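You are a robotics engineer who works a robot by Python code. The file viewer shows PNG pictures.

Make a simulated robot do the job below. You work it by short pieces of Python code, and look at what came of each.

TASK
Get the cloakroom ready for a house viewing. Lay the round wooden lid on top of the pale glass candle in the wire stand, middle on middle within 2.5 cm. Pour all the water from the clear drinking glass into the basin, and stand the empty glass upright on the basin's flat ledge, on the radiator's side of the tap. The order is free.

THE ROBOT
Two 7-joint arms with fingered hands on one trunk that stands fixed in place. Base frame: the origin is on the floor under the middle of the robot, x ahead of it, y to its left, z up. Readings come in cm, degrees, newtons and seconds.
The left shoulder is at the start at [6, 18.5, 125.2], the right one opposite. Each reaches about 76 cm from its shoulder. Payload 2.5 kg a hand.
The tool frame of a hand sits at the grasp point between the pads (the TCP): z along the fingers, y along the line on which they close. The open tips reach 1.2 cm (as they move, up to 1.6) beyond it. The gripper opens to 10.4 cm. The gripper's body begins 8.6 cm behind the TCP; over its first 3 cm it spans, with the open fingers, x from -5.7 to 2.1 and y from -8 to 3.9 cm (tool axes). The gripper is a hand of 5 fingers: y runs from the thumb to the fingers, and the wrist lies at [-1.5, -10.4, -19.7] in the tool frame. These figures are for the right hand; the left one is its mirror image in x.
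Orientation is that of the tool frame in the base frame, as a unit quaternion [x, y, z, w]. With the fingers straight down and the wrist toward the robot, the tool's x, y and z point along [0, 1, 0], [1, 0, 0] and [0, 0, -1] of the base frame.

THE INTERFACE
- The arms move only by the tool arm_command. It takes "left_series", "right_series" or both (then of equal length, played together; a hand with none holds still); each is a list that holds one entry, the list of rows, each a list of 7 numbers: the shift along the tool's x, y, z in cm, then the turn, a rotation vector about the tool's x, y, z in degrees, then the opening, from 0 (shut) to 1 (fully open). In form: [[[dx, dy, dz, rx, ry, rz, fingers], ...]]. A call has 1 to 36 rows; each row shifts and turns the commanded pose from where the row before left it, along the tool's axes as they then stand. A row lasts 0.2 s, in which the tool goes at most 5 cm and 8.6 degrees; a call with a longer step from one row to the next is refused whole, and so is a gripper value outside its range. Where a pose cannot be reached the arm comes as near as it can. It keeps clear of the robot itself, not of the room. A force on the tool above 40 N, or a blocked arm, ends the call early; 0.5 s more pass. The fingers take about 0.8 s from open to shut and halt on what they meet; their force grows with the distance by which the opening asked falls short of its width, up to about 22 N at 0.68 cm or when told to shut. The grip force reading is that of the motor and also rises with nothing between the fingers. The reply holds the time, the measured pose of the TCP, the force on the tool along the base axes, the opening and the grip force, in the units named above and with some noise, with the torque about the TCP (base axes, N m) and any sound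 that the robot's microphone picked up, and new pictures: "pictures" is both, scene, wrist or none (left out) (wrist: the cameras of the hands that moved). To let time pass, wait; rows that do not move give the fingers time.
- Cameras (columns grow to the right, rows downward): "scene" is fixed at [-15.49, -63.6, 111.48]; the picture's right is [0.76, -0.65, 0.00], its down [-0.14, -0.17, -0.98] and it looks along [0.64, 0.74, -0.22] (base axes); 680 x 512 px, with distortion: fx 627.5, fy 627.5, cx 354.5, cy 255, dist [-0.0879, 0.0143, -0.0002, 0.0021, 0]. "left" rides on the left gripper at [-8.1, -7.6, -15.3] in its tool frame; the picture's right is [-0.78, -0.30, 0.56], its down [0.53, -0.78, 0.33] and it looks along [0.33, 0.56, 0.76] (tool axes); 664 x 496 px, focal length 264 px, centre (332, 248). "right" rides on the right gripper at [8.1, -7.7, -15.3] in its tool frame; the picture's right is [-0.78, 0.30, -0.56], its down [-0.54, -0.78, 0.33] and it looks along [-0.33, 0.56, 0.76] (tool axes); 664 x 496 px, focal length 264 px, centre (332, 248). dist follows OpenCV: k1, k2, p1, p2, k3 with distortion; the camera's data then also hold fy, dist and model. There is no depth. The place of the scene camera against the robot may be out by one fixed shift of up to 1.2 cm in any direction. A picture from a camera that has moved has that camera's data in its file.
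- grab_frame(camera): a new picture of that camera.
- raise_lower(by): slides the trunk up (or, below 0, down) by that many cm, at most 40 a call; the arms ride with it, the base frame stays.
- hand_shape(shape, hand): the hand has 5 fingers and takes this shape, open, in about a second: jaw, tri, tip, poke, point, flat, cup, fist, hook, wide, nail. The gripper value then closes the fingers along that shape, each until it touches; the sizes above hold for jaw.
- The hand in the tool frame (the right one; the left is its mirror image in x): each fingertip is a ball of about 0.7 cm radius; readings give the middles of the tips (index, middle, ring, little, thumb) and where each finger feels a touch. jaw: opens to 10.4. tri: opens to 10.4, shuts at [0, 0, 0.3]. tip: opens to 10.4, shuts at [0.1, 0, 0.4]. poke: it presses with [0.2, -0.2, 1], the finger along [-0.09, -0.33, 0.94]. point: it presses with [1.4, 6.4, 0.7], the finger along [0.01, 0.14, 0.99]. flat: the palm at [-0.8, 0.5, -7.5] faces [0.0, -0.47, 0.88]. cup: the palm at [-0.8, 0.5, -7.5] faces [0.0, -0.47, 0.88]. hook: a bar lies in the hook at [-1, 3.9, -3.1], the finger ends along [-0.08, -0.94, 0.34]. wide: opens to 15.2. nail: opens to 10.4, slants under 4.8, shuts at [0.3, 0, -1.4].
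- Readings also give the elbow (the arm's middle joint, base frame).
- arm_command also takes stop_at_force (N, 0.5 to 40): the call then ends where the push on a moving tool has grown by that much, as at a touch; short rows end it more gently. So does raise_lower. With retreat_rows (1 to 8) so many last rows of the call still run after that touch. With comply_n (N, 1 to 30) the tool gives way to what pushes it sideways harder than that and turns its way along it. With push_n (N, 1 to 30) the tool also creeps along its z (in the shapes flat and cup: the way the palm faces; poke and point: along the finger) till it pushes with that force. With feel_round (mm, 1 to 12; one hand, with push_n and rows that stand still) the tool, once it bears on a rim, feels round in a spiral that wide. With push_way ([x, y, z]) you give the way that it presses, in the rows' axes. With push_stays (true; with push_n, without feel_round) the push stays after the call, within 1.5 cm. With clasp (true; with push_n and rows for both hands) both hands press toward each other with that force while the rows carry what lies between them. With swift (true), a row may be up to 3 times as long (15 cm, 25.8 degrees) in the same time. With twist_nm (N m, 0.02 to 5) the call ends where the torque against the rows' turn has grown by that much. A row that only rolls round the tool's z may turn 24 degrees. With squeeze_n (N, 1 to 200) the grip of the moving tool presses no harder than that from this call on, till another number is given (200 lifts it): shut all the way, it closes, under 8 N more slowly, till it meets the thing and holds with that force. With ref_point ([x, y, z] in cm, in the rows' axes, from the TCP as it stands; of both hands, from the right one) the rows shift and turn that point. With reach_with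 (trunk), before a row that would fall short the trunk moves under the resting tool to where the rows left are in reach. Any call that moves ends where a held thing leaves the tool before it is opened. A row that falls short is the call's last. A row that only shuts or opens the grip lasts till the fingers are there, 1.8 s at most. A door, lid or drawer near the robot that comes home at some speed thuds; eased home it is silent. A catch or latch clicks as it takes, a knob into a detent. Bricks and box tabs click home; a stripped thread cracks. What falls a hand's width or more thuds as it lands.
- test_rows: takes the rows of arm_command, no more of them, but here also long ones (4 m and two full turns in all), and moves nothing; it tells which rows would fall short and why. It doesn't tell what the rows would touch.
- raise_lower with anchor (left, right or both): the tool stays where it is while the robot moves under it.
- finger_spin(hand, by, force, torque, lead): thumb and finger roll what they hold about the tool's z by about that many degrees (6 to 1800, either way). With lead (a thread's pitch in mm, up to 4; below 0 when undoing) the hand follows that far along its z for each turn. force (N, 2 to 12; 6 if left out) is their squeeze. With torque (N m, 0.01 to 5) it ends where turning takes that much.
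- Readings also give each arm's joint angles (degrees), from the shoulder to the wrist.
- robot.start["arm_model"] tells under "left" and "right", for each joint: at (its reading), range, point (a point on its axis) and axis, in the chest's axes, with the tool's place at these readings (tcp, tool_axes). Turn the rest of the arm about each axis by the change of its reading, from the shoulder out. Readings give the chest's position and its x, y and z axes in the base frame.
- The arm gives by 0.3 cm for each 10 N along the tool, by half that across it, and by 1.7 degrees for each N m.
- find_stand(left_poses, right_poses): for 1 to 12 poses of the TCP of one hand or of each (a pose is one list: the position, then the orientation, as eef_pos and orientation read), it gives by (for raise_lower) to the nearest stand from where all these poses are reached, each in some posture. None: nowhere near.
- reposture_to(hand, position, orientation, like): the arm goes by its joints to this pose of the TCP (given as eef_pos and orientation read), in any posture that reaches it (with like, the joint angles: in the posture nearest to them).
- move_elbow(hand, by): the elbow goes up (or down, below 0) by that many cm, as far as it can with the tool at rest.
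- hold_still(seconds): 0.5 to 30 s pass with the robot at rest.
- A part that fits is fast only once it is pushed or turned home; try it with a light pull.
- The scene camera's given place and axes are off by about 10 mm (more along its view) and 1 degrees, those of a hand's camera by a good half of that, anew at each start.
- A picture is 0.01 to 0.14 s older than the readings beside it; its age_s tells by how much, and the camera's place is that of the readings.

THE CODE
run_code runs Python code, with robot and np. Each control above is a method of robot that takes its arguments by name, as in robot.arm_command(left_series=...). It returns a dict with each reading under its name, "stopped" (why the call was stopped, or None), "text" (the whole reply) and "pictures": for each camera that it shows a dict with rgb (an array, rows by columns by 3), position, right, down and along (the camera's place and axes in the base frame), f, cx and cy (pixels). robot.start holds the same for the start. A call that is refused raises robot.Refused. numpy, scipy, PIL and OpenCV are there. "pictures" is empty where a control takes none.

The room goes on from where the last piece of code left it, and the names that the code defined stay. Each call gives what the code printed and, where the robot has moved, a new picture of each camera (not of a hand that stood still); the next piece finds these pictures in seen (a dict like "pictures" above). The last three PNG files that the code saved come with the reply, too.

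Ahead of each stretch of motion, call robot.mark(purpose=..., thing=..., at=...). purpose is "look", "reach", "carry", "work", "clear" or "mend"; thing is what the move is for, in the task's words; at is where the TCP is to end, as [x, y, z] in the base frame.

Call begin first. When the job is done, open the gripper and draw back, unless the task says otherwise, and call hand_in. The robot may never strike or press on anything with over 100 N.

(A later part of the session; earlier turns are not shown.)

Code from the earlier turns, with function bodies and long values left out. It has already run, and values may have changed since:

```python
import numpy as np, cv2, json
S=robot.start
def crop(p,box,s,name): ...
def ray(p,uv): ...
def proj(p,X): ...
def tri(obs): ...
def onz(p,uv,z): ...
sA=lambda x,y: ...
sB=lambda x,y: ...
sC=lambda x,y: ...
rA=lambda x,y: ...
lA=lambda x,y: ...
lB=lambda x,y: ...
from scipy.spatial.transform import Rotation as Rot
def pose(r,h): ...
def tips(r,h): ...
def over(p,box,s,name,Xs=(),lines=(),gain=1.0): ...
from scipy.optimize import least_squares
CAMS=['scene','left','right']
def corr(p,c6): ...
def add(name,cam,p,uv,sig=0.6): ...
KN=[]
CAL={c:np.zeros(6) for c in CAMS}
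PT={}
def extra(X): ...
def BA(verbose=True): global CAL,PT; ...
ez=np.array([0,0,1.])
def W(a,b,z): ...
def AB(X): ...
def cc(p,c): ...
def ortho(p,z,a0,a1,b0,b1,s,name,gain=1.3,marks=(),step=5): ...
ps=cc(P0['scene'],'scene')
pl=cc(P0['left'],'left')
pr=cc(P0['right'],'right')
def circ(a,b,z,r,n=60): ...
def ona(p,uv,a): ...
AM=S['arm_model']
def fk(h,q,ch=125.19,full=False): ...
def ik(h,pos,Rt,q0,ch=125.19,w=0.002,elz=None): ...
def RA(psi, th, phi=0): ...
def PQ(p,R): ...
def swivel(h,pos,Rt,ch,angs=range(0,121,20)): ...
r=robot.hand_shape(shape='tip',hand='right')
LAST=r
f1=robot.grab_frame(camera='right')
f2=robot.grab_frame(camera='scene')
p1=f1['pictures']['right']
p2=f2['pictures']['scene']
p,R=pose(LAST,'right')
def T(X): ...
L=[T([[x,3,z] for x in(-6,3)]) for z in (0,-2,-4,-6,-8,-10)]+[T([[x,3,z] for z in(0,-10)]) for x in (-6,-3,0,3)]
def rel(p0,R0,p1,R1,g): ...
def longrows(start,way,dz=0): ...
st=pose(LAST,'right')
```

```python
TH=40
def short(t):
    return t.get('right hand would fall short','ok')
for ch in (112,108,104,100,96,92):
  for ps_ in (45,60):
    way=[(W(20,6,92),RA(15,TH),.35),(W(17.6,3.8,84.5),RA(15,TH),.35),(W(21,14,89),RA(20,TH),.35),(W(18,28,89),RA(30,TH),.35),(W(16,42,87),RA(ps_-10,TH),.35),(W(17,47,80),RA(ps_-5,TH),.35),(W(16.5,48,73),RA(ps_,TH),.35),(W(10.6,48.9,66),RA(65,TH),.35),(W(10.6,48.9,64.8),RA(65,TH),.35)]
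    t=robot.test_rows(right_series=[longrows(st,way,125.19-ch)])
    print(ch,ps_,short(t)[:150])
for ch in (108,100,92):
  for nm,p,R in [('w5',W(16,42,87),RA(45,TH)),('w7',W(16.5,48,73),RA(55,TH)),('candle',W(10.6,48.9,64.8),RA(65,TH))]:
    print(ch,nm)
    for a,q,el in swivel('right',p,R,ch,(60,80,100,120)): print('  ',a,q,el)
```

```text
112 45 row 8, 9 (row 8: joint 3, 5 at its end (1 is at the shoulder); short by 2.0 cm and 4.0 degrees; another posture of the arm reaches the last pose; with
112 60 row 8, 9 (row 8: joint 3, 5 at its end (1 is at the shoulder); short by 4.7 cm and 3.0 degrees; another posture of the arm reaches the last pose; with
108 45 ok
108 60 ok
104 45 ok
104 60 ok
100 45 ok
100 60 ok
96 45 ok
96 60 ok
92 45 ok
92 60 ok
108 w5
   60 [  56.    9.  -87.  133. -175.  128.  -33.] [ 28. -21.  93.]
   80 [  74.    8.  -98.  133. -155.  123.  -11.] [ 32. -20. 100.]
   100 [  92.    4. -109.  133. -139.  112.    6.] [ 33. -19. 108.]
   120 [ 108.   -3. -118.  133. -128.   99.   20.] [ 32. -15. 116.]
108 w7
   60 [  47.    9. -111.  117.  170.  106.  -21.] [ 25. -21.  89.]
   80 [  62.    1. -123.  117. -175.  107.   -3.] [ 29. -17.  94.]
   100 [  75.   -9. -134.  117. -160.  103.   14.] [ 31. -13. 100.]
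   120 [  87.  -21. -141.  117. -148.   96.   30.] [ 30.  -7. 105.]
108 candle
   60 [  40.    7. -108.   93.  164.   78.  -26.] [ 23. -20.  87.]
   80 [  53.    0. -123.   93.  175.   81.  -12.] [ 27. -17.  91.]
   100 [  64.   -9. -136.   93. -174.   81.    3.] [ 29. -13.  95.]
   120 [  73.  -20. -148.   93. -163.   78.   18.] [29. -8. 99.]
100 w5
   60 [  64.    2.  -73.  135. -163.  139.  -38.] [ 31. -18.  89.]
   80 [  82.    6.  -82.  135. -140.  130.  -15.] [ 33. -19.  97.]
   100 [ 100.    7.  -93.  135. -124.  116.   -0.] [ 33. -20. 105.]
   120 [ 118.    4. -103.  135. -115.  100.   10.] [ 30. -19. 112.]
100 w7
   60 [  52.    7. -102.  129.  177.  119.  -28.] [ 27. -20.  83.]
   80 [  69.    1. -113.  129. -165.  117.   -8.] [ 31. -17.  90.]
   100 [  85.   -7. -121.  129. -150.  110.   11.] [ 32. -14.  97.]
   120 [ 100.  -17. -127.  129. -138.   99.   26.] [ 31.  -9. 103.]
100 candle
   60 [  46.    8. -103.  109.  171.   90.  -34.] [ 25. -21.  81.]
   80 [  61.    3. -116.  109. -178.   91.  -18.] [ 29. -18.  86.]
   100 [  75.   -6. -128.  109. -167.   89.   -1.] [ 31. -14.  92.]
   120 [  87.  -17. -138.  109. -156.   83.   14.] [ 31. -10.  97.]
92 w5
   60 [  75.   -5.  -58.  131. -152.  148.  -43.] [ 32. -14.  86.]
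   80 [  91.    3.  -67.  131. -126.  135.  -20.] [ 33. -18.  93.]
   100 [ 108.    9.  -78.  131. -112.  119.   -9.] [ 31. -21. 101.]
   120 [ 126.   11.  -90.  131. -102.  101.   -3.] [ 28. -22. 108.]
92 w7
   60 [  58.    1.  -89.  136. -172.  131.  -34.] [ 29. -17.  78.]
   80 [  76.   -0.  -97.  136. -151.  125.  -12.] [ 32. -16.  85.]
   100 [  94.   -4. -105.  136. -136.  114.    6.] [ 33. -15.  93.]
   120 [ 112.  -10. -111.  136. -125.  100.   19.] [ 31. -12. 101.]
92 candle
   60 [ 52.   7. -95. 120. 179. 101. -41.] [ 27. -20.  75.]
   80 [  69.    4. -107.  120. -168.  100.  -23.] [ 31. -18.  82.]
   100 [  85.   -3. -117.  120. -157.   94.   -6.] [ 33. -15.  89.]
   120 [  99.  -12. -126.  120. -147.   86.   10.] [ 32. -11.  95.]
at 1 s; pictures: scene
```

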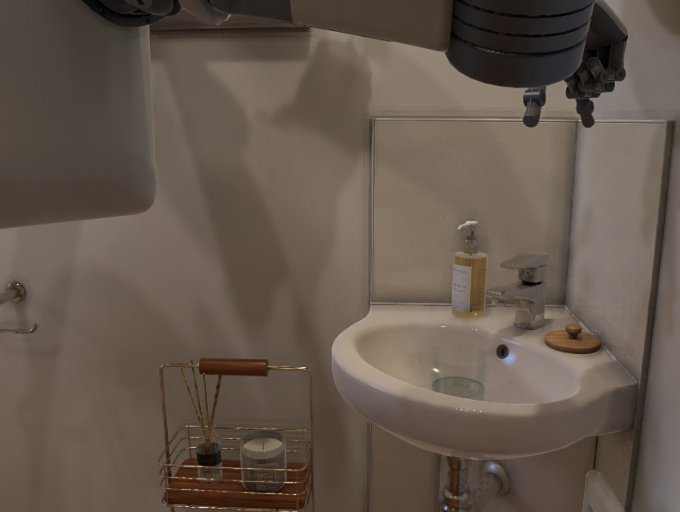

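```python
print('lever rear R top',tri([(ps,sA(594,216)),(pr,rA(628,315)),(pl,lA(312,92))]))
print('lever rear L top',tri([(pr,rA(545,258)),(pl,lA(246,138))]))
print('base front R',onz(ps,sA(520,520),82),onz(ps,sA(578,505),82),onz(ps,sA(456,498),82))
def seg(a,b,r,r2=None,n=None):
    a,b=np.array(a,float),np.array(b,float); r2=r if r2 is None else r2
    n=n or max(2,int(np.linalg.norm(b-a)/(0.6*min(r,r2)))+1); t=np.linspace(0,1,n)[:,None]
    return np.hstack([a+(b-a)*t,r+(r2-r)*t])
def hand(shape,wid):
    y=wid/2+0.7; H={}
    def fing(kn,tip,L=9.2):
        kn,tip=np.array(kn,float),np.array(tip,float); d=np.linalg.norm(tip-kn); bul=np.sqrt(max(L*L-d*d,0))/2*0.85
        u=(tip-kn)/d; nrm=np.array([0,u[2],-u[1]]); pip=(kn+tip)/2+nrm*bul
        return np.vstack([seg(kn,pip,0.85),seg(pip,tip,0.75,0.7)])
    H['index']=fing([0.8,2.7,-8.3],[0.6 if shape=='jaw' else 0.05,y,0.35])
    if shape=='jaw':
        H['mid']=fing([-1.1,2.9,-8.2],[-1.1,y,0.4]); H['ring']=fing([-2.9,2.7,-8.5],[-2.8,y,0],9.0); H['little']=fing([-4.7,2.3,-9],[-4.3,y,-1.6],8.0)
    else:
        for nm,x,zp,tp in(('mid',-1.1,-2.8,[-1,-.3,-4.3]),('ring',-2.8,-3.5,[-2.5,-.7,-5]),('little',-4.5,-4.5,[-3.6,-.85,-5.5])):
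            H[nm]=np.vstack([seg([x,2.7,-8.4],[x,3.1,zp],0.85),seg([x,3.1,zp],[x,0.9,zp],0.8),seg([x,0.9,zp],tp,0.7)])
    ym=-(2.9+y*0.42)
    H['thumb']=np.vstack([seg([0,-y,0.25],[0,-y-0.15-(5.9-y)*0.22,-2.3],0.8,1.0),seg([0,-y-0.15-(5.9-y)*0.22,-2.3],[0,ym,-5],1.0,1.1),seg([0,ym,-5.5],[0,-2.6,-8.5],1.5,2.0)])
    H['palm']=np.vstack([seg([x,2.2,-8.9],[x*0.6-0.6,-4,-12.5],1.65,2.4) for x in(0.5,-1.1,-2.7,-4.2)])
    H['wrist']=np.vstack([seg([-1.5,-7.2,-15.4],[-1.5,-10.4,-19.7],4.6,5.0)])
    H['cam']=np.vstack([[[8.1,-7.7,-15.3,2.6]],seg([8.1,-7.7,-15.3],[2,-8,-16],1.5)])
    return H
def sd_box(P,c,hs): 
    q=np.abs(P-np.array(c))-np.array(hs); return np.linalg.norm(np.maximum(q,0),axis=1)+np.minimum(q.max(1),0)
def sd_cyl(P,c,r,z0,z1):
    q=np.stack([np.linalg.norm(P[:,:2]-np.array(c)[:2],axis=1)-r,np.abs(P[:,2]-(z0+z1)/2)-(z1-z0)/2],1); return np.linalg.norm(np.maximum(q,0),axis=1)+np.minimum(q.max(1),0)
def sd_cap(P,a,b,r):
    t=np.clip((P-a)@(b-a)/((b-a)@(b-a)),0,1); return np.linalg.norm(P-a-t[:,None]*(b-a),axis=1)-r
OUT=np.array([(0,0),(31.5,0),(33,3.5),(36,7),(38.5,11),(39.2,15),(38.6,20),(36.8,25),(33.4,30),(29,34),(24,36.4),(19,37),(14,36.4),(10,34.8),(6,32.8),(0,32)],np.float32)
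BC=W(22.4,20,0)
def env(P):
    A=AB(P); E={}
    E['wallR']=np.where((A[:,0]<33)&(A[:,2]<113.5),A[:,1]+0.1,A[:,1]+1.1); E['wallL']=np.where((A[:,1]<33)&(A[:,2]<113.5),A[:,0]+0.1,A[:,0]+1.1)
    E['lever']=sd_box(P,[62.2,-15.05,92.6],[4.5,1.6,1.1]); E['tap']=np.minimum(sd_box(P,[64.5,-15.05,87],[2.2,2.0,5]),sd_box(P,[59,-15.05,88.4],[4.5,1.4,1.3]))
    E['soap']=np.minimum(sd_cyl(P,[61.6,-5.5],2.7,82,92.8),sd_box(P,[60.3,-5.6,95],[2.6,1.2,2.2]))
    d2=np.array([-cv2.pointPolygonTest(OUT,(float(a),float(b)),True) for a,b in A[:,:2]])
    q=np.stack([d2,np.abs(A[:,2]-76)-6],1); solid=np.linalg.norm(np.maximum(q,0),axis=1)+np.minimum(q.max(1),0)
    rr=np.array([11.2,16.5,9.2]); X=(P-BC-ez*82)/rr; k=np.linalg.norm(X,axis=1); bowl=(1-k)*k/np.maximum(np.linalg.norm(X/rr,axis=1),1e-6)
    hd=np.linalg.norm(X[:,:2],axis=1); rimd=(1-hd)*hd/np.maximum(np.linalg.norm(X[:,:2]/rr[:2],axis=1),1e-6)
    E['basin']=np.where(hd<1,np.where(A[:,2]>82,np.hypot(rimd,A[:,2]-82),bowl),solid)
    E['handle']=np.minimum.reduce([sd_cap(P,W(10.4,48.8,74.8),W(10.4,57.5,74.8),1.45),sd_cap(P,W(10.4,41,74.8),W(10.4,64.5,74.8),0.6),sd_cap(P,W(10.4,41,74.8),W(13,41,55),0.4),sd_cap(P,W(10.4,41,74.8),W(8,41,55),0.4)])
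    cs=[W(17.2,41,61.5),W(17,64.3,61.3),W(3.3,64.3,61),W(3.3,41,61)]
    E['basket']=np.minimum.reduce([sd_cap(P,cs[i],cs[(i+1)%4],0.3) for i in range(4)])
    E['reeds']=np.minimum.reduce([sd_cap(P,W(10.6,57.8,62),t,0.2) for t in(W(13.8,56.9,75),W(8.2,55.9,74),W(10.6,55.2,74),W(12,61.5,74))]+[sd_cyl(P,W(10.6,57.8,0),2,55,64)])
    E['candle']=sd_cyl(P,W(10.6,48.9,0),3.65,55,62.5)
    E['glass']=sd_cyl(P,W(22.35,19.95,0),3.85,73,82.3)
    E['radiator']=sd_box(A,[70,3,40],[36,4,33])
    return E
def clear(p,R,H,skip=()):
    out={}
    nm=np.concatenate([[k]*len(v) for k,v in H.items()]); Sg=np.vstack(list(H.values()))
    E=env(p+Sg[:,:3]@R.T)
    for k,d in E.items():
        if k in skip: continue
        d=d-Sg[:,3]; i=d.argmin(); out[k]=(round(float(d[i]),1),str(nm[i]))
    return out
def worst(c,n=4): return sorted(c.items(),key=lambda kv:kv[1][0])[:n]
for psi in (0,10,20):
    print('lid',psi,worst(clear(W(17.6,3.8,84.5),RA(psi,40),hand('tip',3.8))))
for psi in (55,65,75):
  for th in (35,40,45):
    print('candle',psi,th,worst(clear(W(10.6,48.9,66),RA(psi,th),hand('tip',3.8))))
```

```text
lever rear R top (array([ 65.75078952, -16.67968456,  93.12699581]), [0.04, 0.02, 0.03])
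lever rear L top (array([ 65.34382874, -13.38832188,  93.49713371]), [0.05, 0.05])
base front R [ 62.65405406 -16.33805169  82.        ] [ 65.81480003 -16.87036673  82.        ] [ 63.11128213 -13.23459128  82.        ]
lid 0 [('wallR', (1.2, 'index')), ('basin', (1.5, 'thumb')), ('tap', (2.0, 'thumb')), ('lever', (2.6, 'thumb'))]
lid 10 [('wallR', (0.9, 'index')), ('basin', (1.5, 'thumb')), ('tap', (2.7, 'thumb')), ('lever', (3.4, 'thumb'))]
lid 20 [('wallR', (0.4, 'index')), ('basin', (1.5, 'thumb')), ('tap', (3.4, 'thumb')), ('lever', (4.1, 'thumb'))]
candle 55 35 [('handle', (2.3, 'palm')), ('candle', (2.5, 'thumb')), ('reeds', (3.5, 'thumb')), ('basket', (4.6, 'little'))]
candle 55 40 [('handle', (2.5, 'index')), ('candle', (2.5, 'thumb')), ('reeds', (3.6, 'thumb')), ('basket', (4.0, 'little'))]
candle 55 45 [('handle', (2.5, 'index')), ('candle', (2.5, 'thumb')), ('basket', (3.5, 'little')), ('reeds', (3.8, 'thumb'))]
candle 65 35 [('handle', (1.8, 'palm')), ('candle', (2.5, 'thumb')), ('reeds', (4.0, 'thumb')), ('basket', (4.6, 'little'))]
candle 65 40 [('handle', (2.2, 'index')), ('candle', (2.5, 'thumb')), ('reeds', (4.0, 'thumb')), ('basket', (4.1, 'little'))]
candle 65 45 [('handle', (2.1, 'index')), ('candle', (2.5, 'thumb')), ('basket', (3.5, 'little')), ('reeds', (4.0, 'thumb'))]
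candle 75 35 [('handle', (1.1, 'palm')), ('candle', (2.5, 'thumb')), ('reeds', (4.2, 'thumb')), ('basin', (4.3, 'palm'))]
candle 75 40 [('handle', (1.8, 'palm')), ('candle', (2.5, 'thumb')), ('basin', (4.0, 'palm')), ('basket', (4.2, 'little'))]
candle 75 45 [('handle', (1.9, 'index')), ('candle', (2.5, 'thumb')), ('basket', (3.7, 'little')), ('basin', (3.9, 'palm'))]
at 1 s; pictures: none, as the robot has not moved
```

```python
for th in (30,40,50):
  for (ag,bg) in((18,4.7),(19,4.6)):
    for psi in (-15,-5,5):
        p_=W(ag,bg,88.8);R_=RA(psi,th)
        c=clear(p_,R_,hand('jaw',8.3))
        sw=swivel('right',p_,R_,101,(80,100))
        print(th,ag,bg,psi,worst(c,3),[q[4:].tolist() for a,q,el in sw])
```

```text
30 18 4.7 -15 [('lever', (-0.1, 'thumb')), ('tap', (1.0, 'thumb')), ('wallR', (1.1, 'index'))] [[-142.0, 113.0, -37.0], [-123.0, 105.0, -29.0]]
30 18 4.7 -5 [('lever', (0.3, 'thumb')), ('wallR', (0.5, 'index')), ('tap', (1.1, 'thumb'))] [[-142.0, 109.0, -42.0], [-124.0, 100.0, -34.0]]
30 18 4.7 5 [('wallR', (-0.1, 'index')), ('lever', (0.8, 'thumb')), ('tap', (1.2, 'thumb'))] [[-141.0, 104.0, -48.0], [-125.0, 94.0, -39.0]]
30 19 4.6 -15 [('lever', (0.7, 'thumb')), ('wallR', (1.0, 'index')), ('tap', (1.8, 'thumb'))] [[-142.0, 114.0, -36.0], [-122.0, 106.0, -28.0]]
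30 19 4.6 -5 [('wallR', (0.4, 'index')), ('lever', (1.1, 'thumb')), ('tap', (1.8, 'thumb'))] [[-142.0, 110.0, -42.0], [-124.0, 101.0, -33.0]]
30 19 4.6 5 [('wallR', (-0.2, 'index')), ('lever', (1.7, 'thumb')), ('tap', (2.0, 'thumb'))] [[-141.0, 104.0, -48.0], [-125.0, 94.0, -39.0]]
40 18 4.7 -15 [('lever', (-0.3, 'thumb')), ('tap', (0.9, 'thumb')), ('wallR', (1.1, 'index'))] [[-149.0, 113.0, -28.0], [-130.0, 105.0, -18.0]]
40 18 4.7 -5 [('lever', (0.2, 'thumb')), ('wallR', (0.5, 'index')), ('tap', (1.0, 'thumb'))] [[-149.0, 108.0, -33.0], [-131.0, 99.0, -22.0]]
40 18 4.7 5 [('wallR', (-0.1, 'index')), ('lever', (1.0, 'thumb')), ('tap', (1.2, 'thumb'))] [[-148.0, 101.0, -39.0], [-133.0, 92.0, -28.0]]
40 19 4.6 -15 [('lever', (0.5, 'thumb')), ('wallR', (1.0, 'index')), ('tap', (1.6, 'thumb'))] [[-148.0, 114.0, -27.0], [-130.0, 106.0, -17.0]]
40 19 4.6 -5 [('wallR', (0.4, 'index')), ('lever', (1.2, 'thumb')), ('tap', (1.7, 'thumb'))] [[-148.0, 108.0, -33.0], [-131.0, 99.0, -22.0]]
40 19 4.6 5 [('wallR', (-0.2, 'index')), ('lever', (1.8, 'thumb')), ('tap', (1.9, 'thumb'))] [[-148.0, 101.0, -39.0], [-133.0, 92.0, -28.0]]
50 18 4.7 -15 [('lever', (-0.4, 'thumb')), ('tap', (0.7, 'thumb')), ('wallR', (1.1, 'index'))] [[-157.0, 113.0, -20.0], [-138.0, 106.0, -8.0]]
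50 18 4.7 -5 [('lever', (0.4, 'thumb')), ('wallR', (0.5, 'index')), ('tap', (0.9, 'thumb'))] [[-157.0, 106.0, -25.0], [-141.0, 99.0, -12.0]]
50 18 4.7 5 [('wallR', (-0.0, 'index')), ('lever', (1.1, 'thumb')), ('tap', (1.1, 'thumb'))] [[-157.0, 98.0, -30.0], [-143.0, 90.0, -17.0]]
50 19 4.6 -15 [('lever', (0.5, 'thumb')), ('wallR', (1.0, 'index')), ('tap', (1.5, 'thumb'))] [[-157.0, 114.0, -20.0], [-138.0, 106.0, -7.0]]
50 19 4.6 -5 [('wallR', (0.4, 'index')), ('lever', (1.4, 'thumb')), ('tap', (1.6, 'thumb'))] [[-157.0, 107.0, -25.0], [-141.0, 99.0, -12.0]]
50 19 4.6 5 [('wallR', (-0.1, 'index')), ('lever', (1.9, 'thumb')), ('tap', (1.9, 'thumb'))] [[-157.0, 98.0, -30.0], [-143.0, 90.0, -17.0]]
at 1 s; pictures: none, as the robot has not moved
```

```python
lo,hi=np.array(AM['right']['range']).T
def pour_search(th,ch,psi0,tilt=115,maxaz=45):
    g=np.array([np.sin(np.radians(th)),0,-np.cos(np.radians(th))]); ef=np.array([np.cos(np.radians(th)),0,np.sin(np.radians(th))]); ey=np.array([0,1.,0])
    qs=swivel('right',W(22.35,19.95,80),RA(psi0,th),ch,(90,))[0][1]
    def info(q):
        p,R,P,_=fk('right',q,ch,True); gw=R@g; t=np.degrees(np.arccos(gw[2]))
        dn=-ez+gw*gw[2]; dn/=np.linalg.norm(dn); dl=R.T@dn
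        return p,R,P,t,np.degrees(np.arctan2(dl@ey,dl@ef)),p+gw*2.2+dn*3.85
    def f(q):
        p,R,P,t,az,lip=info(q)
        return list((q-qs)*0.01)+[(t-tilt)*0.5,max(abs(az)-maxaz,0)*0.3,(lip[0]-46)*0.5,(lip[1]+16)*0.3,(lip[2]-85)*0.5,max(92-P[5][2],0),max(92-P[3][2],0)]
    best=None
    for k in range(6):
        s=least_squares(f,np.clip(qs+np.array([0,0,0,0,20,0,-120])+np.random.randn(7)*20*(k>0),lo+8,hi-8),bounds=(lo+6,hi-6))
        if best is None or s.cost<best.cost: best=s
    p,R,P,t,az,lip=info(best.x)
    print(th,ch,psi0,'from',qs,'to',best.x.round(0),'tilt',round(t),'az',round(az),'lip',lip.round(0),'g',(R@g).round(2),'wr',P[5].round(0),'el',P[3].round(0),worst(clear(p,R,hand('jaw',7.3),('glass',)),2))
for th in (35,50):
    for ch in (101,115):
        for az in (20,50): pour_search(th,ch,40,maxaz=az)
```

```text
35 101 40 from [  79.   58.  -93.  132. -152.   85.  -39.] to [ 120.   12. -141.  133. -153.  109. -110.] tilt 115 az -8 lip [ 46. -16.  85.] g [-0.48  0.77 -0.42] wr [26. -7. 93.] el [ 30. -23. 113.] [('basin', (-0.3, 'cam')), ('tap', (3.8, 'index'))]
35 101 40 from [  79.   58.  -93.  132. -152.   85.  -39.] to [ 120.   12. -141.  133. -153.  109. -110.] tilt 115 az -8 lip [ 46. -16.  85.] g [-0.48  0.77 -0.42] wr [26. -7. 93.] el [ 30. -23. 113.] [('basin', (-0.3, 'cam')), ('tap', (3.8, 'index'))]
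35 115 40 from [  56.   52.  -96.  116. -176.   74.  -30.] to [  93.    9. -141.  113. -158.  109. -120.] tilt 115 az 7 lip [ 46. -16.  85.] g [-0.49  0.76 -0.42] wr [28. -5. 95.] el [ 33. -21. 115.] [('basin', (1.2, 'cam')), ('tap', (3.4, 'mid'))]
35 115 40 from [  56.   52.  -96.  116. -176.   74.  -30.] to [  93.    9. -141.  113. -158.  109. -120.] tilt 115 az 7 lip [ 46. -16.  85.] g [-0.49  0.76 -0.42] wr [28. -5. 95.] el [ 33. -21. 115.] [('basin', (1.2, 'cam')), ('tap', (3.4, 'mid'))]
50 101 40 from [  67.   65.  -91.  136. -172.   75.  -27.] to [ 117.   24. -132.  136. -158.  109. -107.] tilt 115 az -20 lip [ 46. -16.  85.] g [-0.34  0.84 -0.42] wr [26. -8. 95.] el [ 29. -28. 111.] [('basin', (1.8, 'cam')), ('tap', (3.9, 'index'))]
50 101 40 from [  67.   65.  -91.  136. -172.   75.  -27.] to [ 119.   21. -137.  136. -158.  109. -100.] tilt 115 az -23 lip [ 46. -16.  85.] g [-0.33  0.85 -0.42] wr [26. -8. 94.] el [ 29. -27. 112.] [('basin', (1.5, 'cam')), ('tap', (4.0, 'index'))]
50 115 40 from [ 43.  55. -91. 115. 162.  65. -15.] to [  57.   73. -100.  118.   95.   30.  -93.] tilt 115 az -20 lip [ 46. -16.  85.] g [-0.88  0.23 -0.42] wr [ 28. -27.  95.] el [ 14. -44. 109.] [('basin', (2.9, 'cam')), ('tap', (6.6, 'mid'))]
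50 115 40 from [ 43.  55. -91. 115. 162.  65. -15.] to [  53.   69. -103.  115.   95.   46.  -89.] tilt 115 az -32 lip [ 46. -16.  85.] g [-0.82  0.39 -0.42] wr [ 26. -26.  92.] el [ 15. -43. 108.] [('basin', (1.5, 'cam')), ('tap', (6.6, 'mid'))]
at 1 s; pictures: none, as the robot has not moved
```

```python
robot.mark(purpose="reach",thing="round wooden lid",at=[61.3,-24.0,84.5])
r=robot.raise_lower(by=-24); print(r['text']); LAST=r
P1={c:robot.grab_frame(camera=c)['pictures'][c] for c in CAMS}
```

```text
clock: 4.4
left_eef_pos: [44.16, 6.36, 102.28]
left_orientation: [0.707, 0.707, 0.0, -0.001]
left_force: [-0.1, 0.2, 0.1]
left_torque: [0.01, -0.04, 0.01]
left_gripper_width: 10.36
left_grip_force: 0.0
left_shape: jaw
left_fingertips: [[-0.6, 5.81, 0.33], [1.11, 5.89, 0.39], [2.83, 5.97, -0.05], [4.32, 5.66, -1.86], [0.05, -5.85, 0.25]]
left_joint angles: [142.8, 30.9, -110.3, 103.5, 100.7, -75.4, 68.9]
left_elbow: [21.14, 30.45, 120.32]
right_eef_pos: [45.03, -29.32, 88.54]
right_orientation: [0.707, 0.707, 0.0, -0.001]
right_force: [0.7, 0.5, -0.2]
right_torque: [0.04, 0.01, -0.03]
right_gripper_width: 10.4
right_grip_force: 0.1
right_shape: tip
right_fingertips: [[-0.01, 5.81, 0.21], [-0.84, -0.33, -4.68], [-2.5, -0.7, -5.46], [-3.68, -0.82, -6.17], [0.01, -5.94, 0.2]]
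right_joint angles: [47.6, 67.0, -22.9, 115.1, -115.2, 89.8, -148.2]
right_elbow: [15.3, -43.14, 94.95]
trunk travel left (down, up): [-40.7, 53.3]
chest position: [-0.05, 0.11, 101.45]
chest axes: [[1.0, 0.0, -0.0001], [0.0, 1.0, 0.0], [0.0001, 0.0, 1.0]]
at 4 s; pictures: scene, right, left
```

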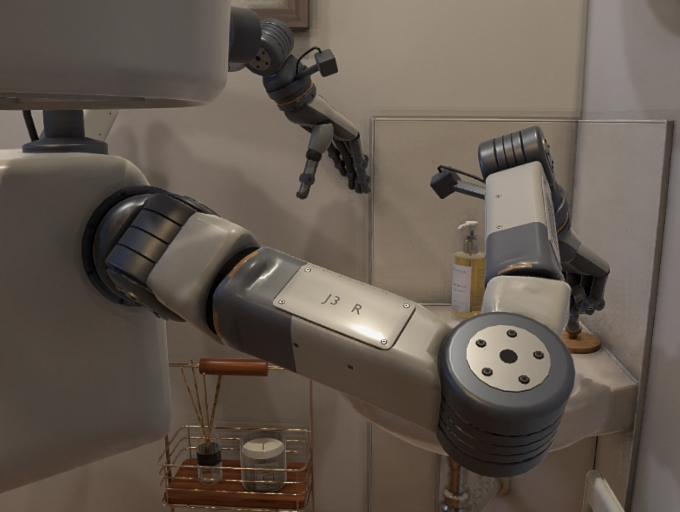

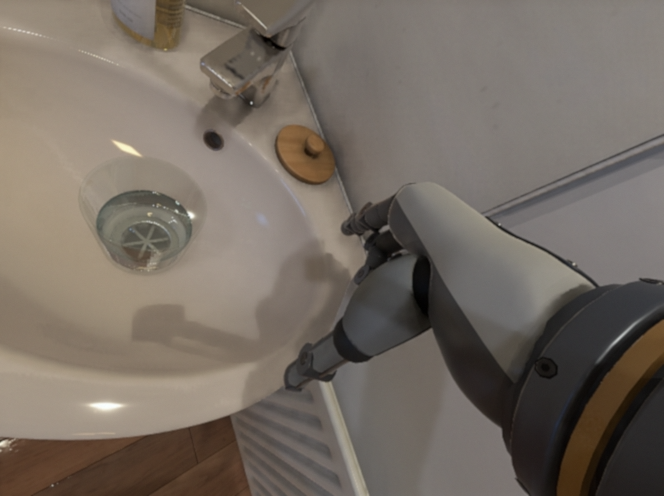

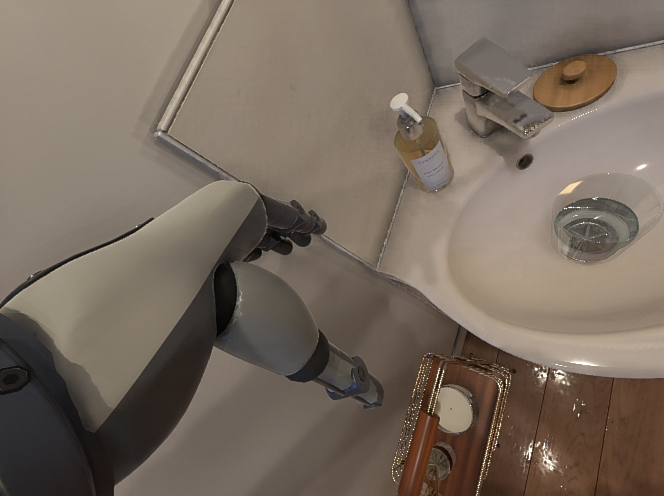

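```python
Lb=[circ(22.35,19.95,82.2,3.8),circ(22.35,19.95,77.56,3.4),circ(17.6,3.8,82.85,3.75),circ(17.6,3.8,84.35,1.05),circ(10.6,48.9,62.5,3.6),circ(10.6,48.9,61.2,3.3)]
over(cc(P1['right'],'right'),(60,0,360,290),4,'a.png',list(PT.values()),Lb,gain=1.3)
over(cc(P1['left'],'left'),(380,20,664,280),4,'b.png',list(PT.values()),Lb,gain=1.3)
over(cc(P1['left'],'left'),(380,340,530,496),7,'c.png',list(PT.values()),Lb,gain=1.3)
```

```text
at 4 s; pictures: a.png, b.png, c.png
```

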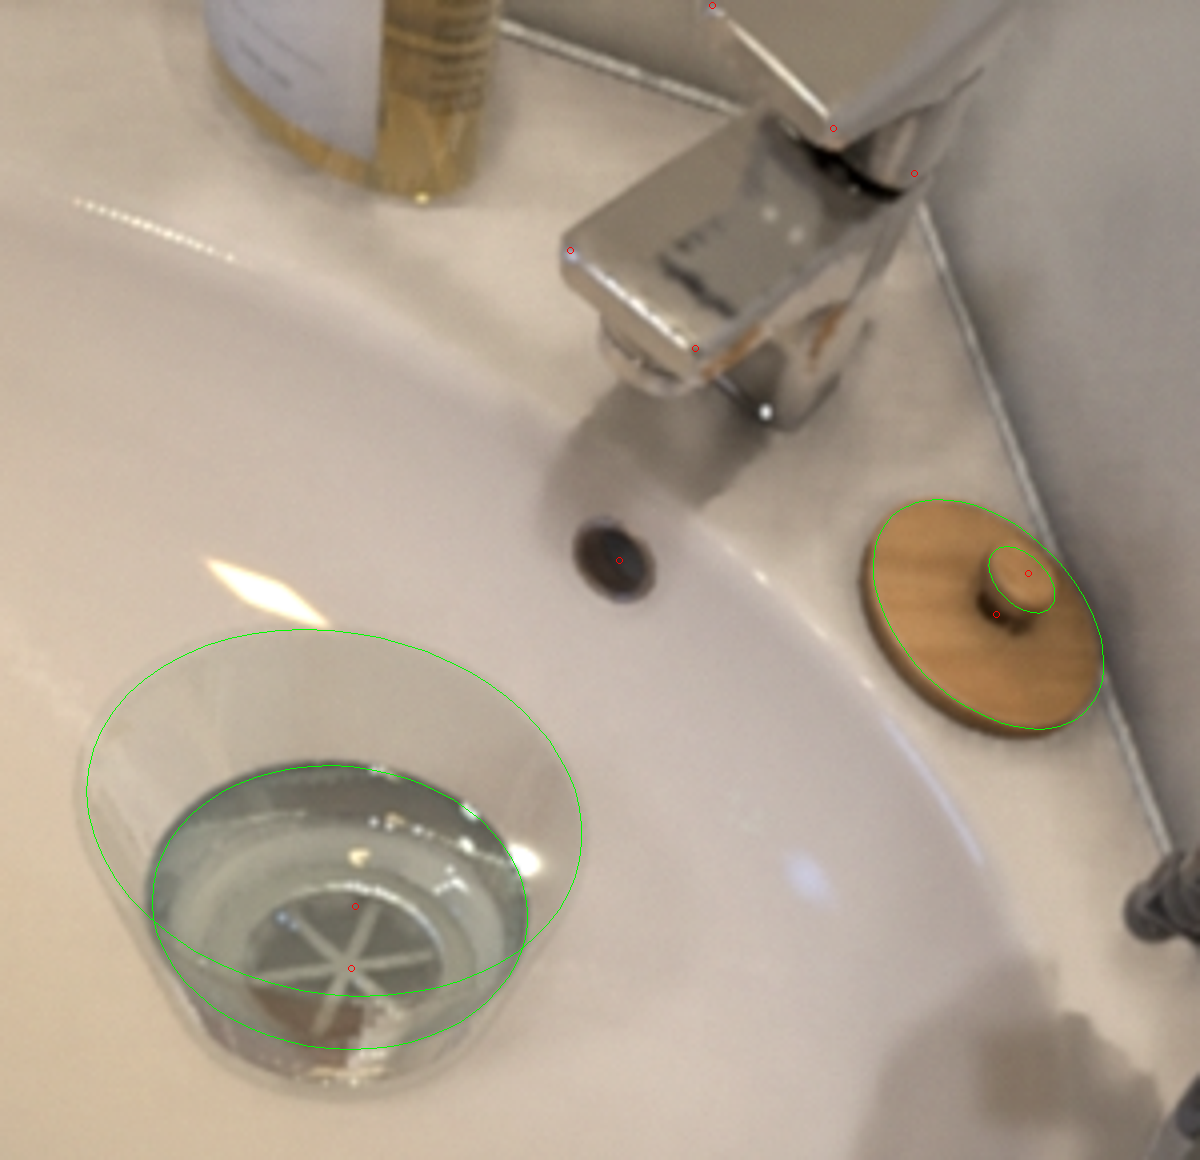

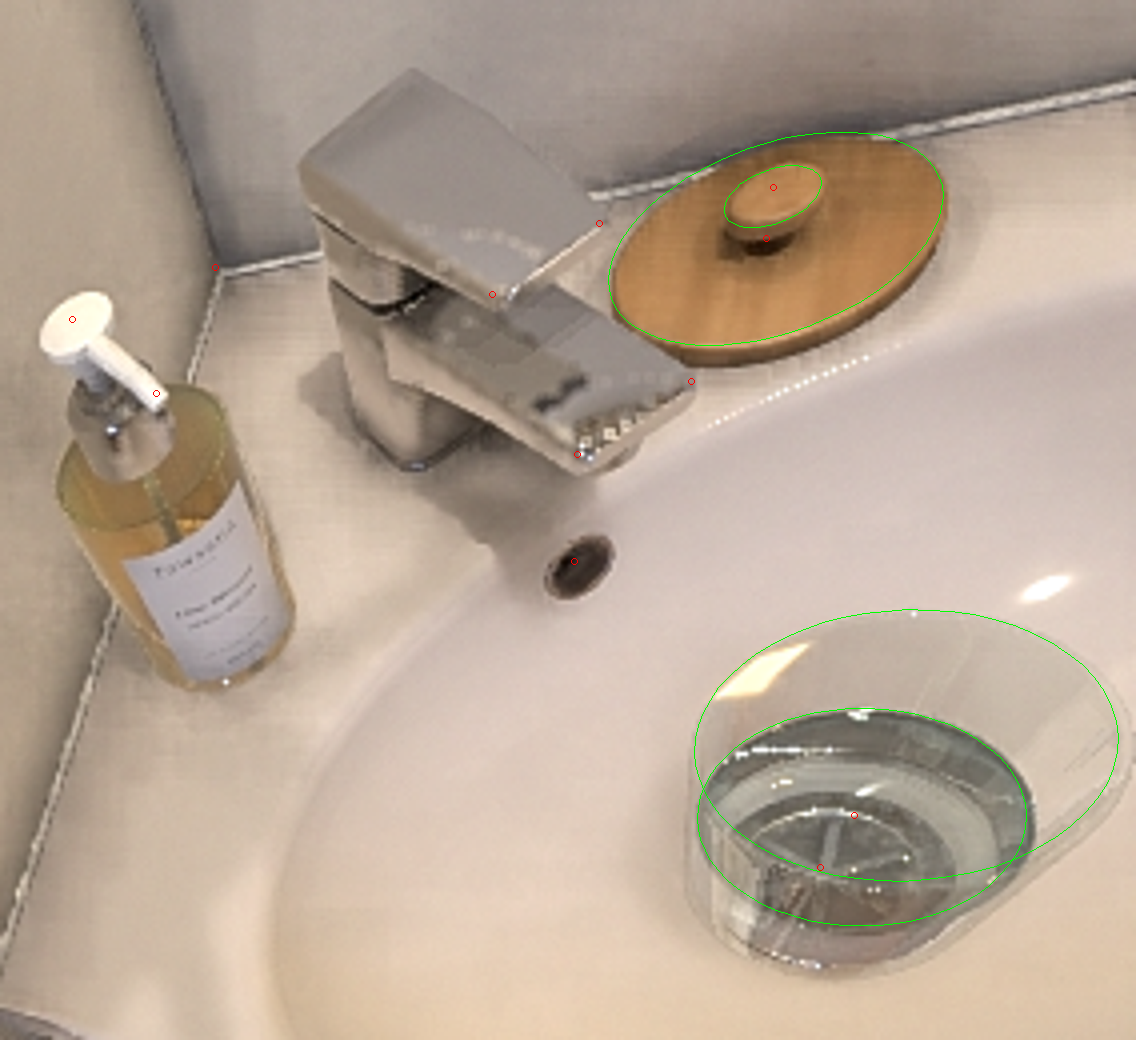

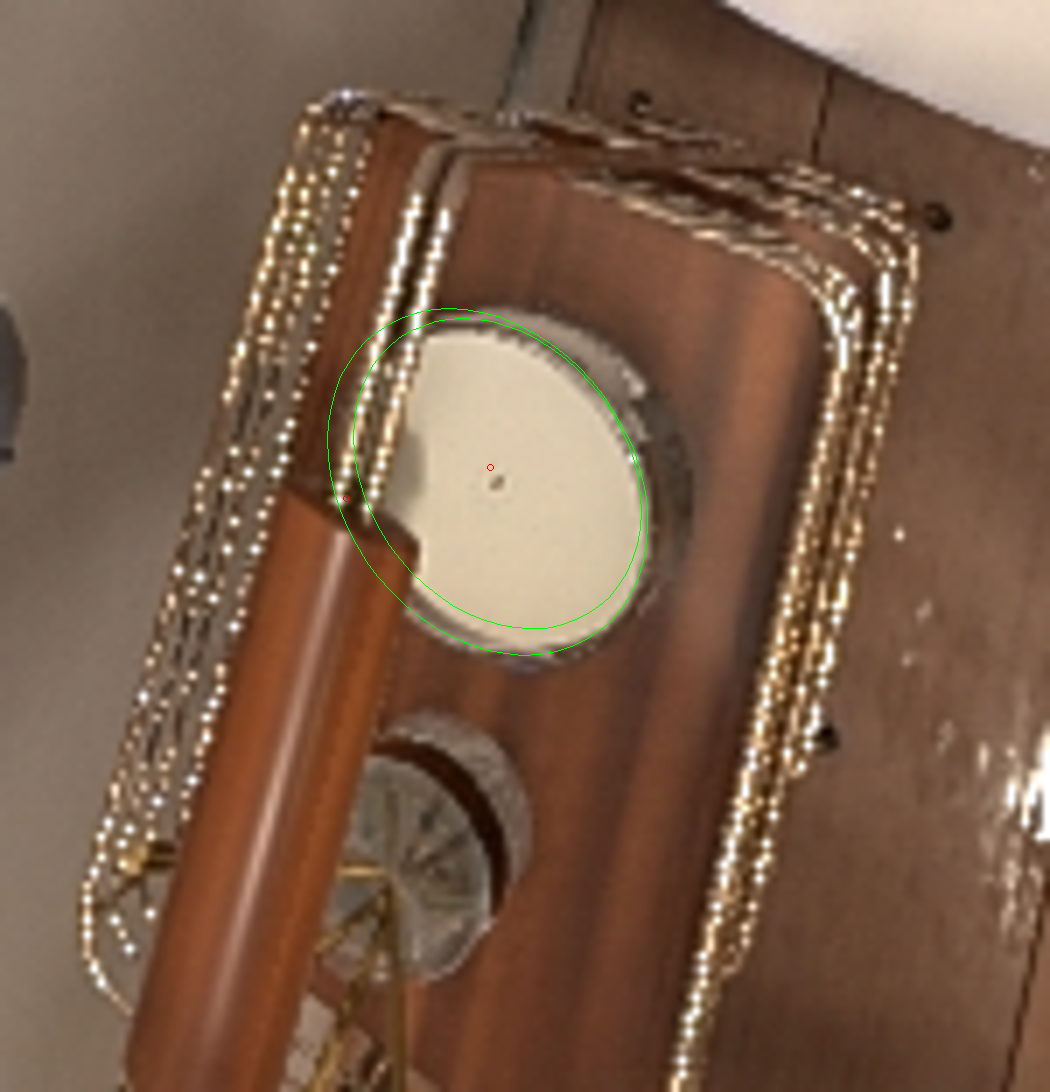

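```python
r1=lambda x,y:(60+x/4,y/4); l1=lambda x,y:(380+x/4,20+y/4); l2=lambda x,y:(380+x/7,340+y/7)
for n,uv in dict(overflow=(614,561),drain=(348,965),knob=(1025,576),lidc=(996,614),leverL=(714,10),leverR=(834,130),spoutL=(570,252),spoutR=(695,350)).items(): add(n,'right',P1['right'],r1(*uv),0.7 if n in('overflow','drain','knob','lidc') else 1.2)
for n,uv in dict(overflow=(579,567),drain=(826,874),knob=(775,193),lidc=(768,243),corner=(219,272),pump=(76,325),nozzle=(160,400),leverL=(497,300),leverR=(604,226),spoutL=(581,458),spoutR=(694,384)).items(): add(n,'left',P1['left'],l1(*uv),0.7 if n[:5] not in('lever','spout') else 1.2)
add('wick','left',P1['left'],l2(496,483),0.6); add('handleR','left',P1['left'],l2(352,515),1.2); add('splashTopL','left',P1['left'],(166,133),1.0); add('ledgeL','left',P1['left'],(378,270),1.2)
over(cc(P1['scene'],'scene'),(270,130,390,210),8,'a.png',tips(LAST,'left'),gain=2)
BA()
```

```text
res drain left [-0.4 -1.1]
  known left [-3.2 -7.7]
cost 23.004095192256933
scene [-0.13 -0.78 -0.9   0.49  1.44  0.31]
left [-0.34  0.34  1.04 -0.31  0.7   0.11]
right [ 0.43  0.55 -0.07 -0.09 -0.32 -0.32]
barL [23.11 24.04 74.67] [0.23 0.29 0.31]
corner [ 76.57 -14.09  82.11] [0.26 0.14 0.19]
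drain [ 46.45 -15.84  73.39] [0.15 0.09 0.31]
handleL [27.45 19.84 74.71] [0.23 0.27 0.3 ]
handleR [34.95 12.35 74.74] [0.19 0.19 0.3 ]
knob [ 61.35 -23.92  84.43] [0.18 0.09 0.15]
ledgeL [53.56  8.38 82.11] [0.22 0.17 0.23]
ledgeR [ 54.29 -36.42  82.16] [0.27 0.18 0.2 ]
leverL [ 57.88 -13.81  92.02] [0.18 0.09 0.15]
leverR [ 57.73 -16.3   92.04] [0.19 0.09 0.16]
lidc [ 61.32 -23.95  82.65] [0.18 0.09 0.16]
nozzle [58.05 -5.84 96.23] [0.17 0.09 0.15]
overflow [ 57.09 -15.36  79.63] [0.18 0.09 0.18]
pump [61.6  -5.49 96.74] [0.18 0.09 0.15]
splashTopCorner [ 76.55 -14.07 112.26] [0.2  0.13 0.13]
splashTopL [ 53.99   8.4  112.25] [0.17 0.12 0.13]
splashTopR [ 54.02 -36.63 112.41] [0.18 0.1  0.1 ]
spoutL [ 54.78 -13.77  88.61] [0.17 0.09 0.17]
spoutR [ 54.52 -16.32  88.94] [0.18 0.09 0.18]
water [ 46.37 -15.92  77.44] [0.16 0.09 0.2 ]
wick [33.92 12.9  61.25] [0.19 0.18 0.38]
at 4 s; pictures: a.png
```

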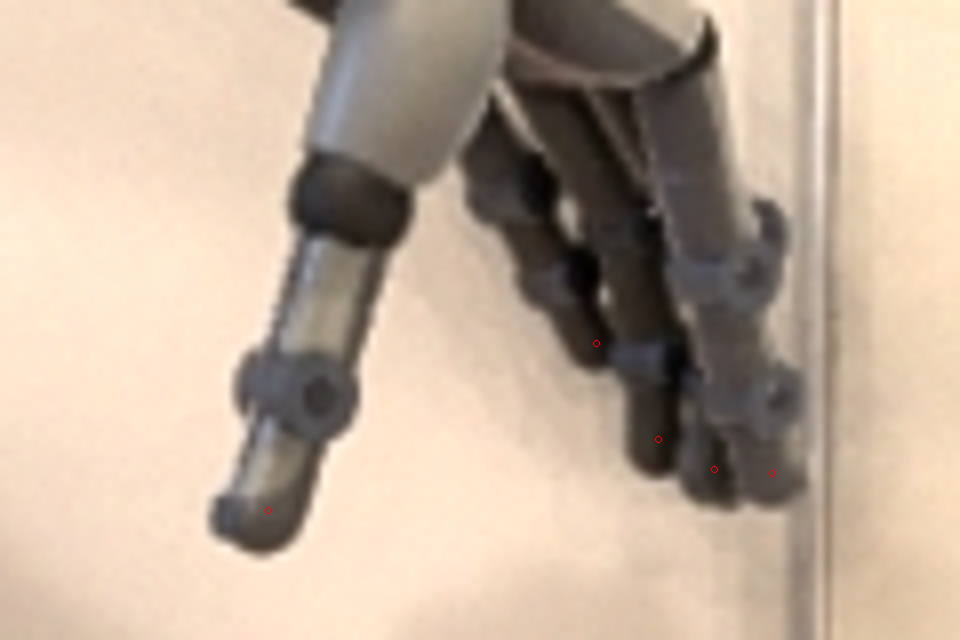

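```python
tl=tips(LAST,'left')
for i,(x,y) in enumerate([(768,472),(712,472),(656,445),(597,340),(262,512)]): KN.append(('scene',P1['scene'],tl[i],np.array([270+x/8,130+y/8]),1.0))
BA(False); print({k:PT[k].round(2) for k in('knob','lidc','wick','drain','corner')},CAL)
from scipy.interpolate import PchipInterpolator, CubicSpline
from scipy.spatial.transform import RotationSpline
def path(way,v=4.0,w=7.0,nmin=3,ease=(True,True)):
    # way: [(p,R,g)], the first is the start; gives poses per row
    P=np.array([x[0] for x in way]); Rs=Rot.from_matrix(np.array([x[1] for x in way])); G=np.array([x[2] for x in way],float)
    d=[max(np.linalg.norm(P[i+1]-P[i])/v,np.degrees((Rs[i].inv()*Rs[i+1]).magnitude())/w,1e-3) for i in range(len(P)-1)]
    s=np.concatenate([[0],np.cumsum(d)])
    fp=CubicSpline(s,P,bc_type='natural'); fr=RotationSpline(s,Rs); fg=PchipInterpolator(s,G)
    ss=np.linspace(0,s[-1],600); pp=fp(ss); rr=fr(ss)
    dd=np.maximum(np.linalg.norm(np.diff(pp,axis=0),axis=1)/v,np.degrees((rr[:-1].inv()*rr[1:]).magnitude())/w)+1e-9
    L=np.concatenate([[0],np.cumsum(dd)])
    ra=[.35,.7] if ease[0] else []; rb=[.7,.4,.15] if ease[1] else []
    n=max(int(np.ceil(L[-1]-sum(ra)-sum(rb))),max(nmin-len(ra)-len(rb),0))
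    sp=np.array(ra+[1]*n+rb); u=np.cumsum(sp)/sp.sum()*L[-1]; sk=np.interp(u,L,ss)
    return [(fp(x),fr(x).as_matrix(),float(np.clip(fg(x),0,1))) for x in sk]
def rows_of(start,poses): return longrows(start,poses)
def check(poses,shape,skip=(),held=None,wid=None):
    best={}
    for i,(p,R,g) in enumerate(poses):
        H=hand(shape,wid if wid else g*10.4)
        if held is not None: H['held']=held
        for k,v in clear(p,R,H,skip).items():
            if k not in best or v[0]<best[k][0]: best[k]=(v[0],v[1],i)
    return worst(best,5)
KB=np.array([PT['knob'][0],PT['knob'][1],0])
RL=RA(8,40); zl=RL[:,2]
TIP=np.array([0.03,0,0.33])
grasp=KB+ez*84.0-RL@TIP
pre=grasp+np.array([-2.2,0.6,2.6])
st=pose(LAST,'right')
poses=path([(st[0],st[1],1.0),(np.array([52,-25.5,89.5]),RA(45,24),0.55),(pre,RL,0.38)])
print(len(poses),grasp,pre,check(poses,'tip'))
rows=rows_of(st,poses); print(np.round(rows,1))
print(robot.test_rows(right_series=[rows])['text'])
```

```text
{'knob': array([ 61.29, -23.93,  84.51]), 'lidc': array([ 61.26, -23.96,  82.74]), 'wick': array([33.96, 12.86, 61.47]), 'drain': array([ 46.42, -15.84,  73.5 ]), 'corner': array([ 76.51, -14.13,  82.19])} {'scene': array([-0.15223213, -0.82695251, -0.72134276,  0.52982052,  1.49554379,
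        0.41433622]), 'left': array([-0.3555648 ,  0.31169197,  1.01192544, -0.27237995,  0.71772318,
        0.17232403]), 'right': array([ 0.43290728,  0.50410486, -0.09975489, -0.181826  , -0.30332   ,
       -0.25296374])}
16 [ 61.05491527 -23.96759238  84.23351104] [ 58.85491527 -23.36759238  86.83351104] [('tap', (2.2, 'thumb', 15)), ('lever', (2.9, 'thumb', 15)), ('wallR', (3.1, 'index', 14)), ('basin', (3.8, 'thumb', 15)), ('glass', (7.1, 'thumb', 8))]
[[ 0.2  0.3 -0.1 -0.4  1.1  2.1  1. ]
 [ 0.4  0.6 -0.2 -0.8  2.2  4.2  0.9]
 [ 0.7  0.8 -0.2 -1.   3.2  6.   0.8]
 [ 0.7  0.8 -0.1 -0.9  3.2  6.   0.8]
 [ 0.8  0.7 -0.  -1.   3.2  6.   0.7]
 [ 0.9  0.7  0.1 -1.2  3.2  6.   0.7]
 [ 0.9  0.6  0.3 -1.5  3.1  5.9  0.6]
 [ 0.9  0.6  0.4 -2.   3.   5.8  0.6]
 [ 0.9  0.5  0.6 -2.6  2.8  5.7  0.5]
 [ 0.9  0.4  0.8 -3.1  2.7  5.5  0.5]
 [ 0.8  0.4  0.9 -3.4  2.7  5.3  0.5]
 [ 0.8  0.2  1.  -3.6  2.6  5.2  0.4]
 [ 0.7  0.1  1.1 -3.6  2.6  5.2  0.4]
 [ 0.5  0.   0.8 -2.5  1.8  3.7  0.4]
 [ 0.2 -0.   0.5 -1.4  1.1  2.1  0.4]
 [ 0.1 -0.   0.2 -0.5  0.4  0.8  0.4]]
every row is in reach
right fingertips at the last pose, as now bent (base frame): [[59.7, -29.1, 86.7], [55.1, -23.6, 89.9], [53.3, -23.5, 89.5], [52.0, -23.5, 89.3], [58.1, -17.4, 86.7]]
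at 4 s; pictures: scene
```

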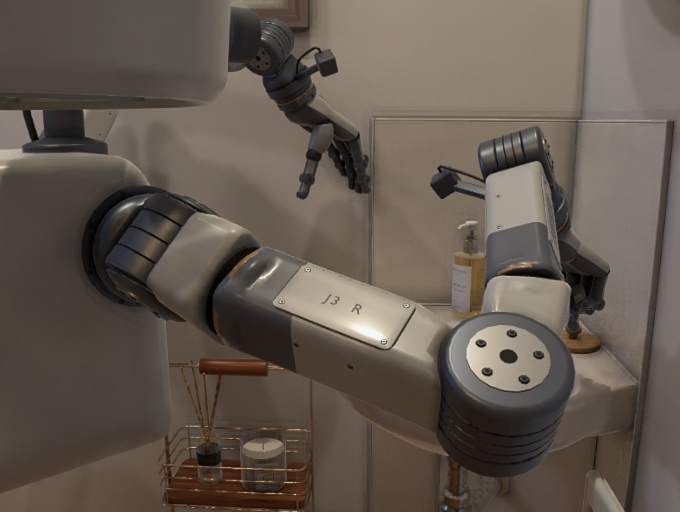

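```python
CMD=None
def brief(r,h='right'):
    p,R=pose(r,h)
    print('stopped:',r['stopped'],'| t',r['clock'],'| pos',p,'ab',AB(p).round(2),'| F',r[h+'_force'],'T',r[h+'_torque'],'| w',r[h+'_gripper_width'],'gf',r[h+'_grip_force'])
    print(' q',r[h+'_joint angles'],'el',r[h+'_elbow'],'chest',r['chest position'],'tips',r[h+'_fingertips'])
    for k,v in r.items():
        if k not in S and k not in('pictures',): print(' ',k,':',v)
    if CMD is not None: print(' off cmd',(p-CMD[0]).round(2),np.degrees(Rot.from_matrix(R@CMD[1].T).as_rotvec()).round(1))
def go(poses,start,**kw):
    global LAST,CMD
    r=robot.arm_command(right_series=[rows_of(start,poses)],**kw); LAST=r; CMD=poses[-1]; brief(r); return r
robot.mark(purpose="reach",thing="round wooden lid",at=[float(x) for x in grasp])
r=go(poses,st)
P2={c:robot.grab_frame(camera=c)['pictures'][c] for c in CAMS}
```

```text
stopped: None | t 8.0 | pos [ 58.71 -23.37  87.03] ab [19.06  6.05 87.03] | F [0.6, 0.4, 0.1] T [0.02, 0.0, 0.0] | w 4.07 gf 0.1
 q [70.8, 39.2, -64.8, 98.0, -157.4, 103.0, -44.2] el [26.96, -34.27, 94.98] chest [0.12, -0.03, 101.42] tips [[-0.04, 2.8, 0.32], [-0.97, -0.37, -4.68], [-2.48, -0.63, -5.6], [-3.68, -0.82, -6.17], [-0.03, -2.63, 0.17]]
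  right joints allow a turn about the tool's z of : [280.0, -40.0]
 off cmd [-0.14 -0.    0.2 ] [-0.3  0.   0.1]
at 8 s; pictures: scene, right
```

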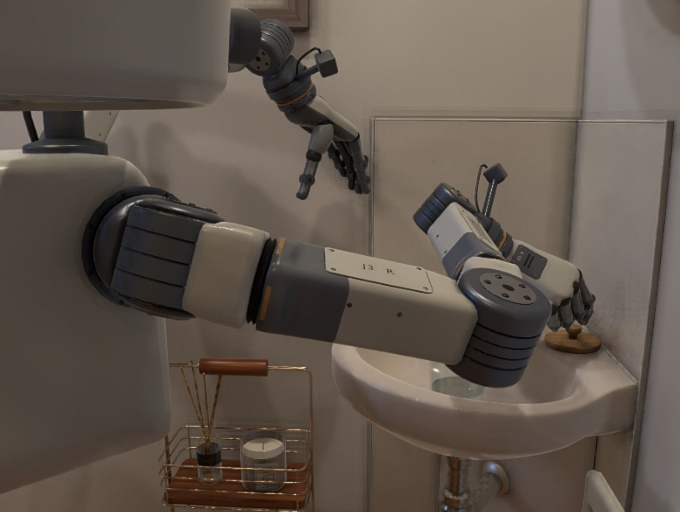

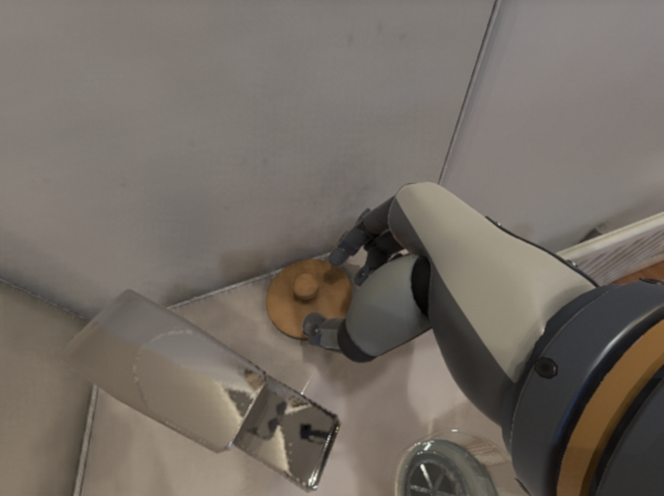

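```python
def circX(c,z,r,n=60):
    t=np.linspace(0,2*np.pi,n); return np.stack([c[0]+r*np.cos(t),c[1]+r*np.sin(t),np.full(n,z)],1)
Lb=[circX(KB,82.74,3.75),circX(KB,84.2,1.05)]
X=list(tips(LAST,'right')[[0,4]])+[PT['knob'],PT['lidc']]
over(cc(P2['right'],'right'),(255,200,395,360),7,'a.png',X,Lb,gain=1.8)
over(cc(P2['scene'],'scene'),(530,270,620,360),10,'b.png',X,Lb,gain=2.2)
over(cc(P2['left'],'left'),(480,0,664,130),6,'c.png',X,Lb,gain=1.5)
```

```text
at 8 s; pictures: a.png, b.png, c.png
```

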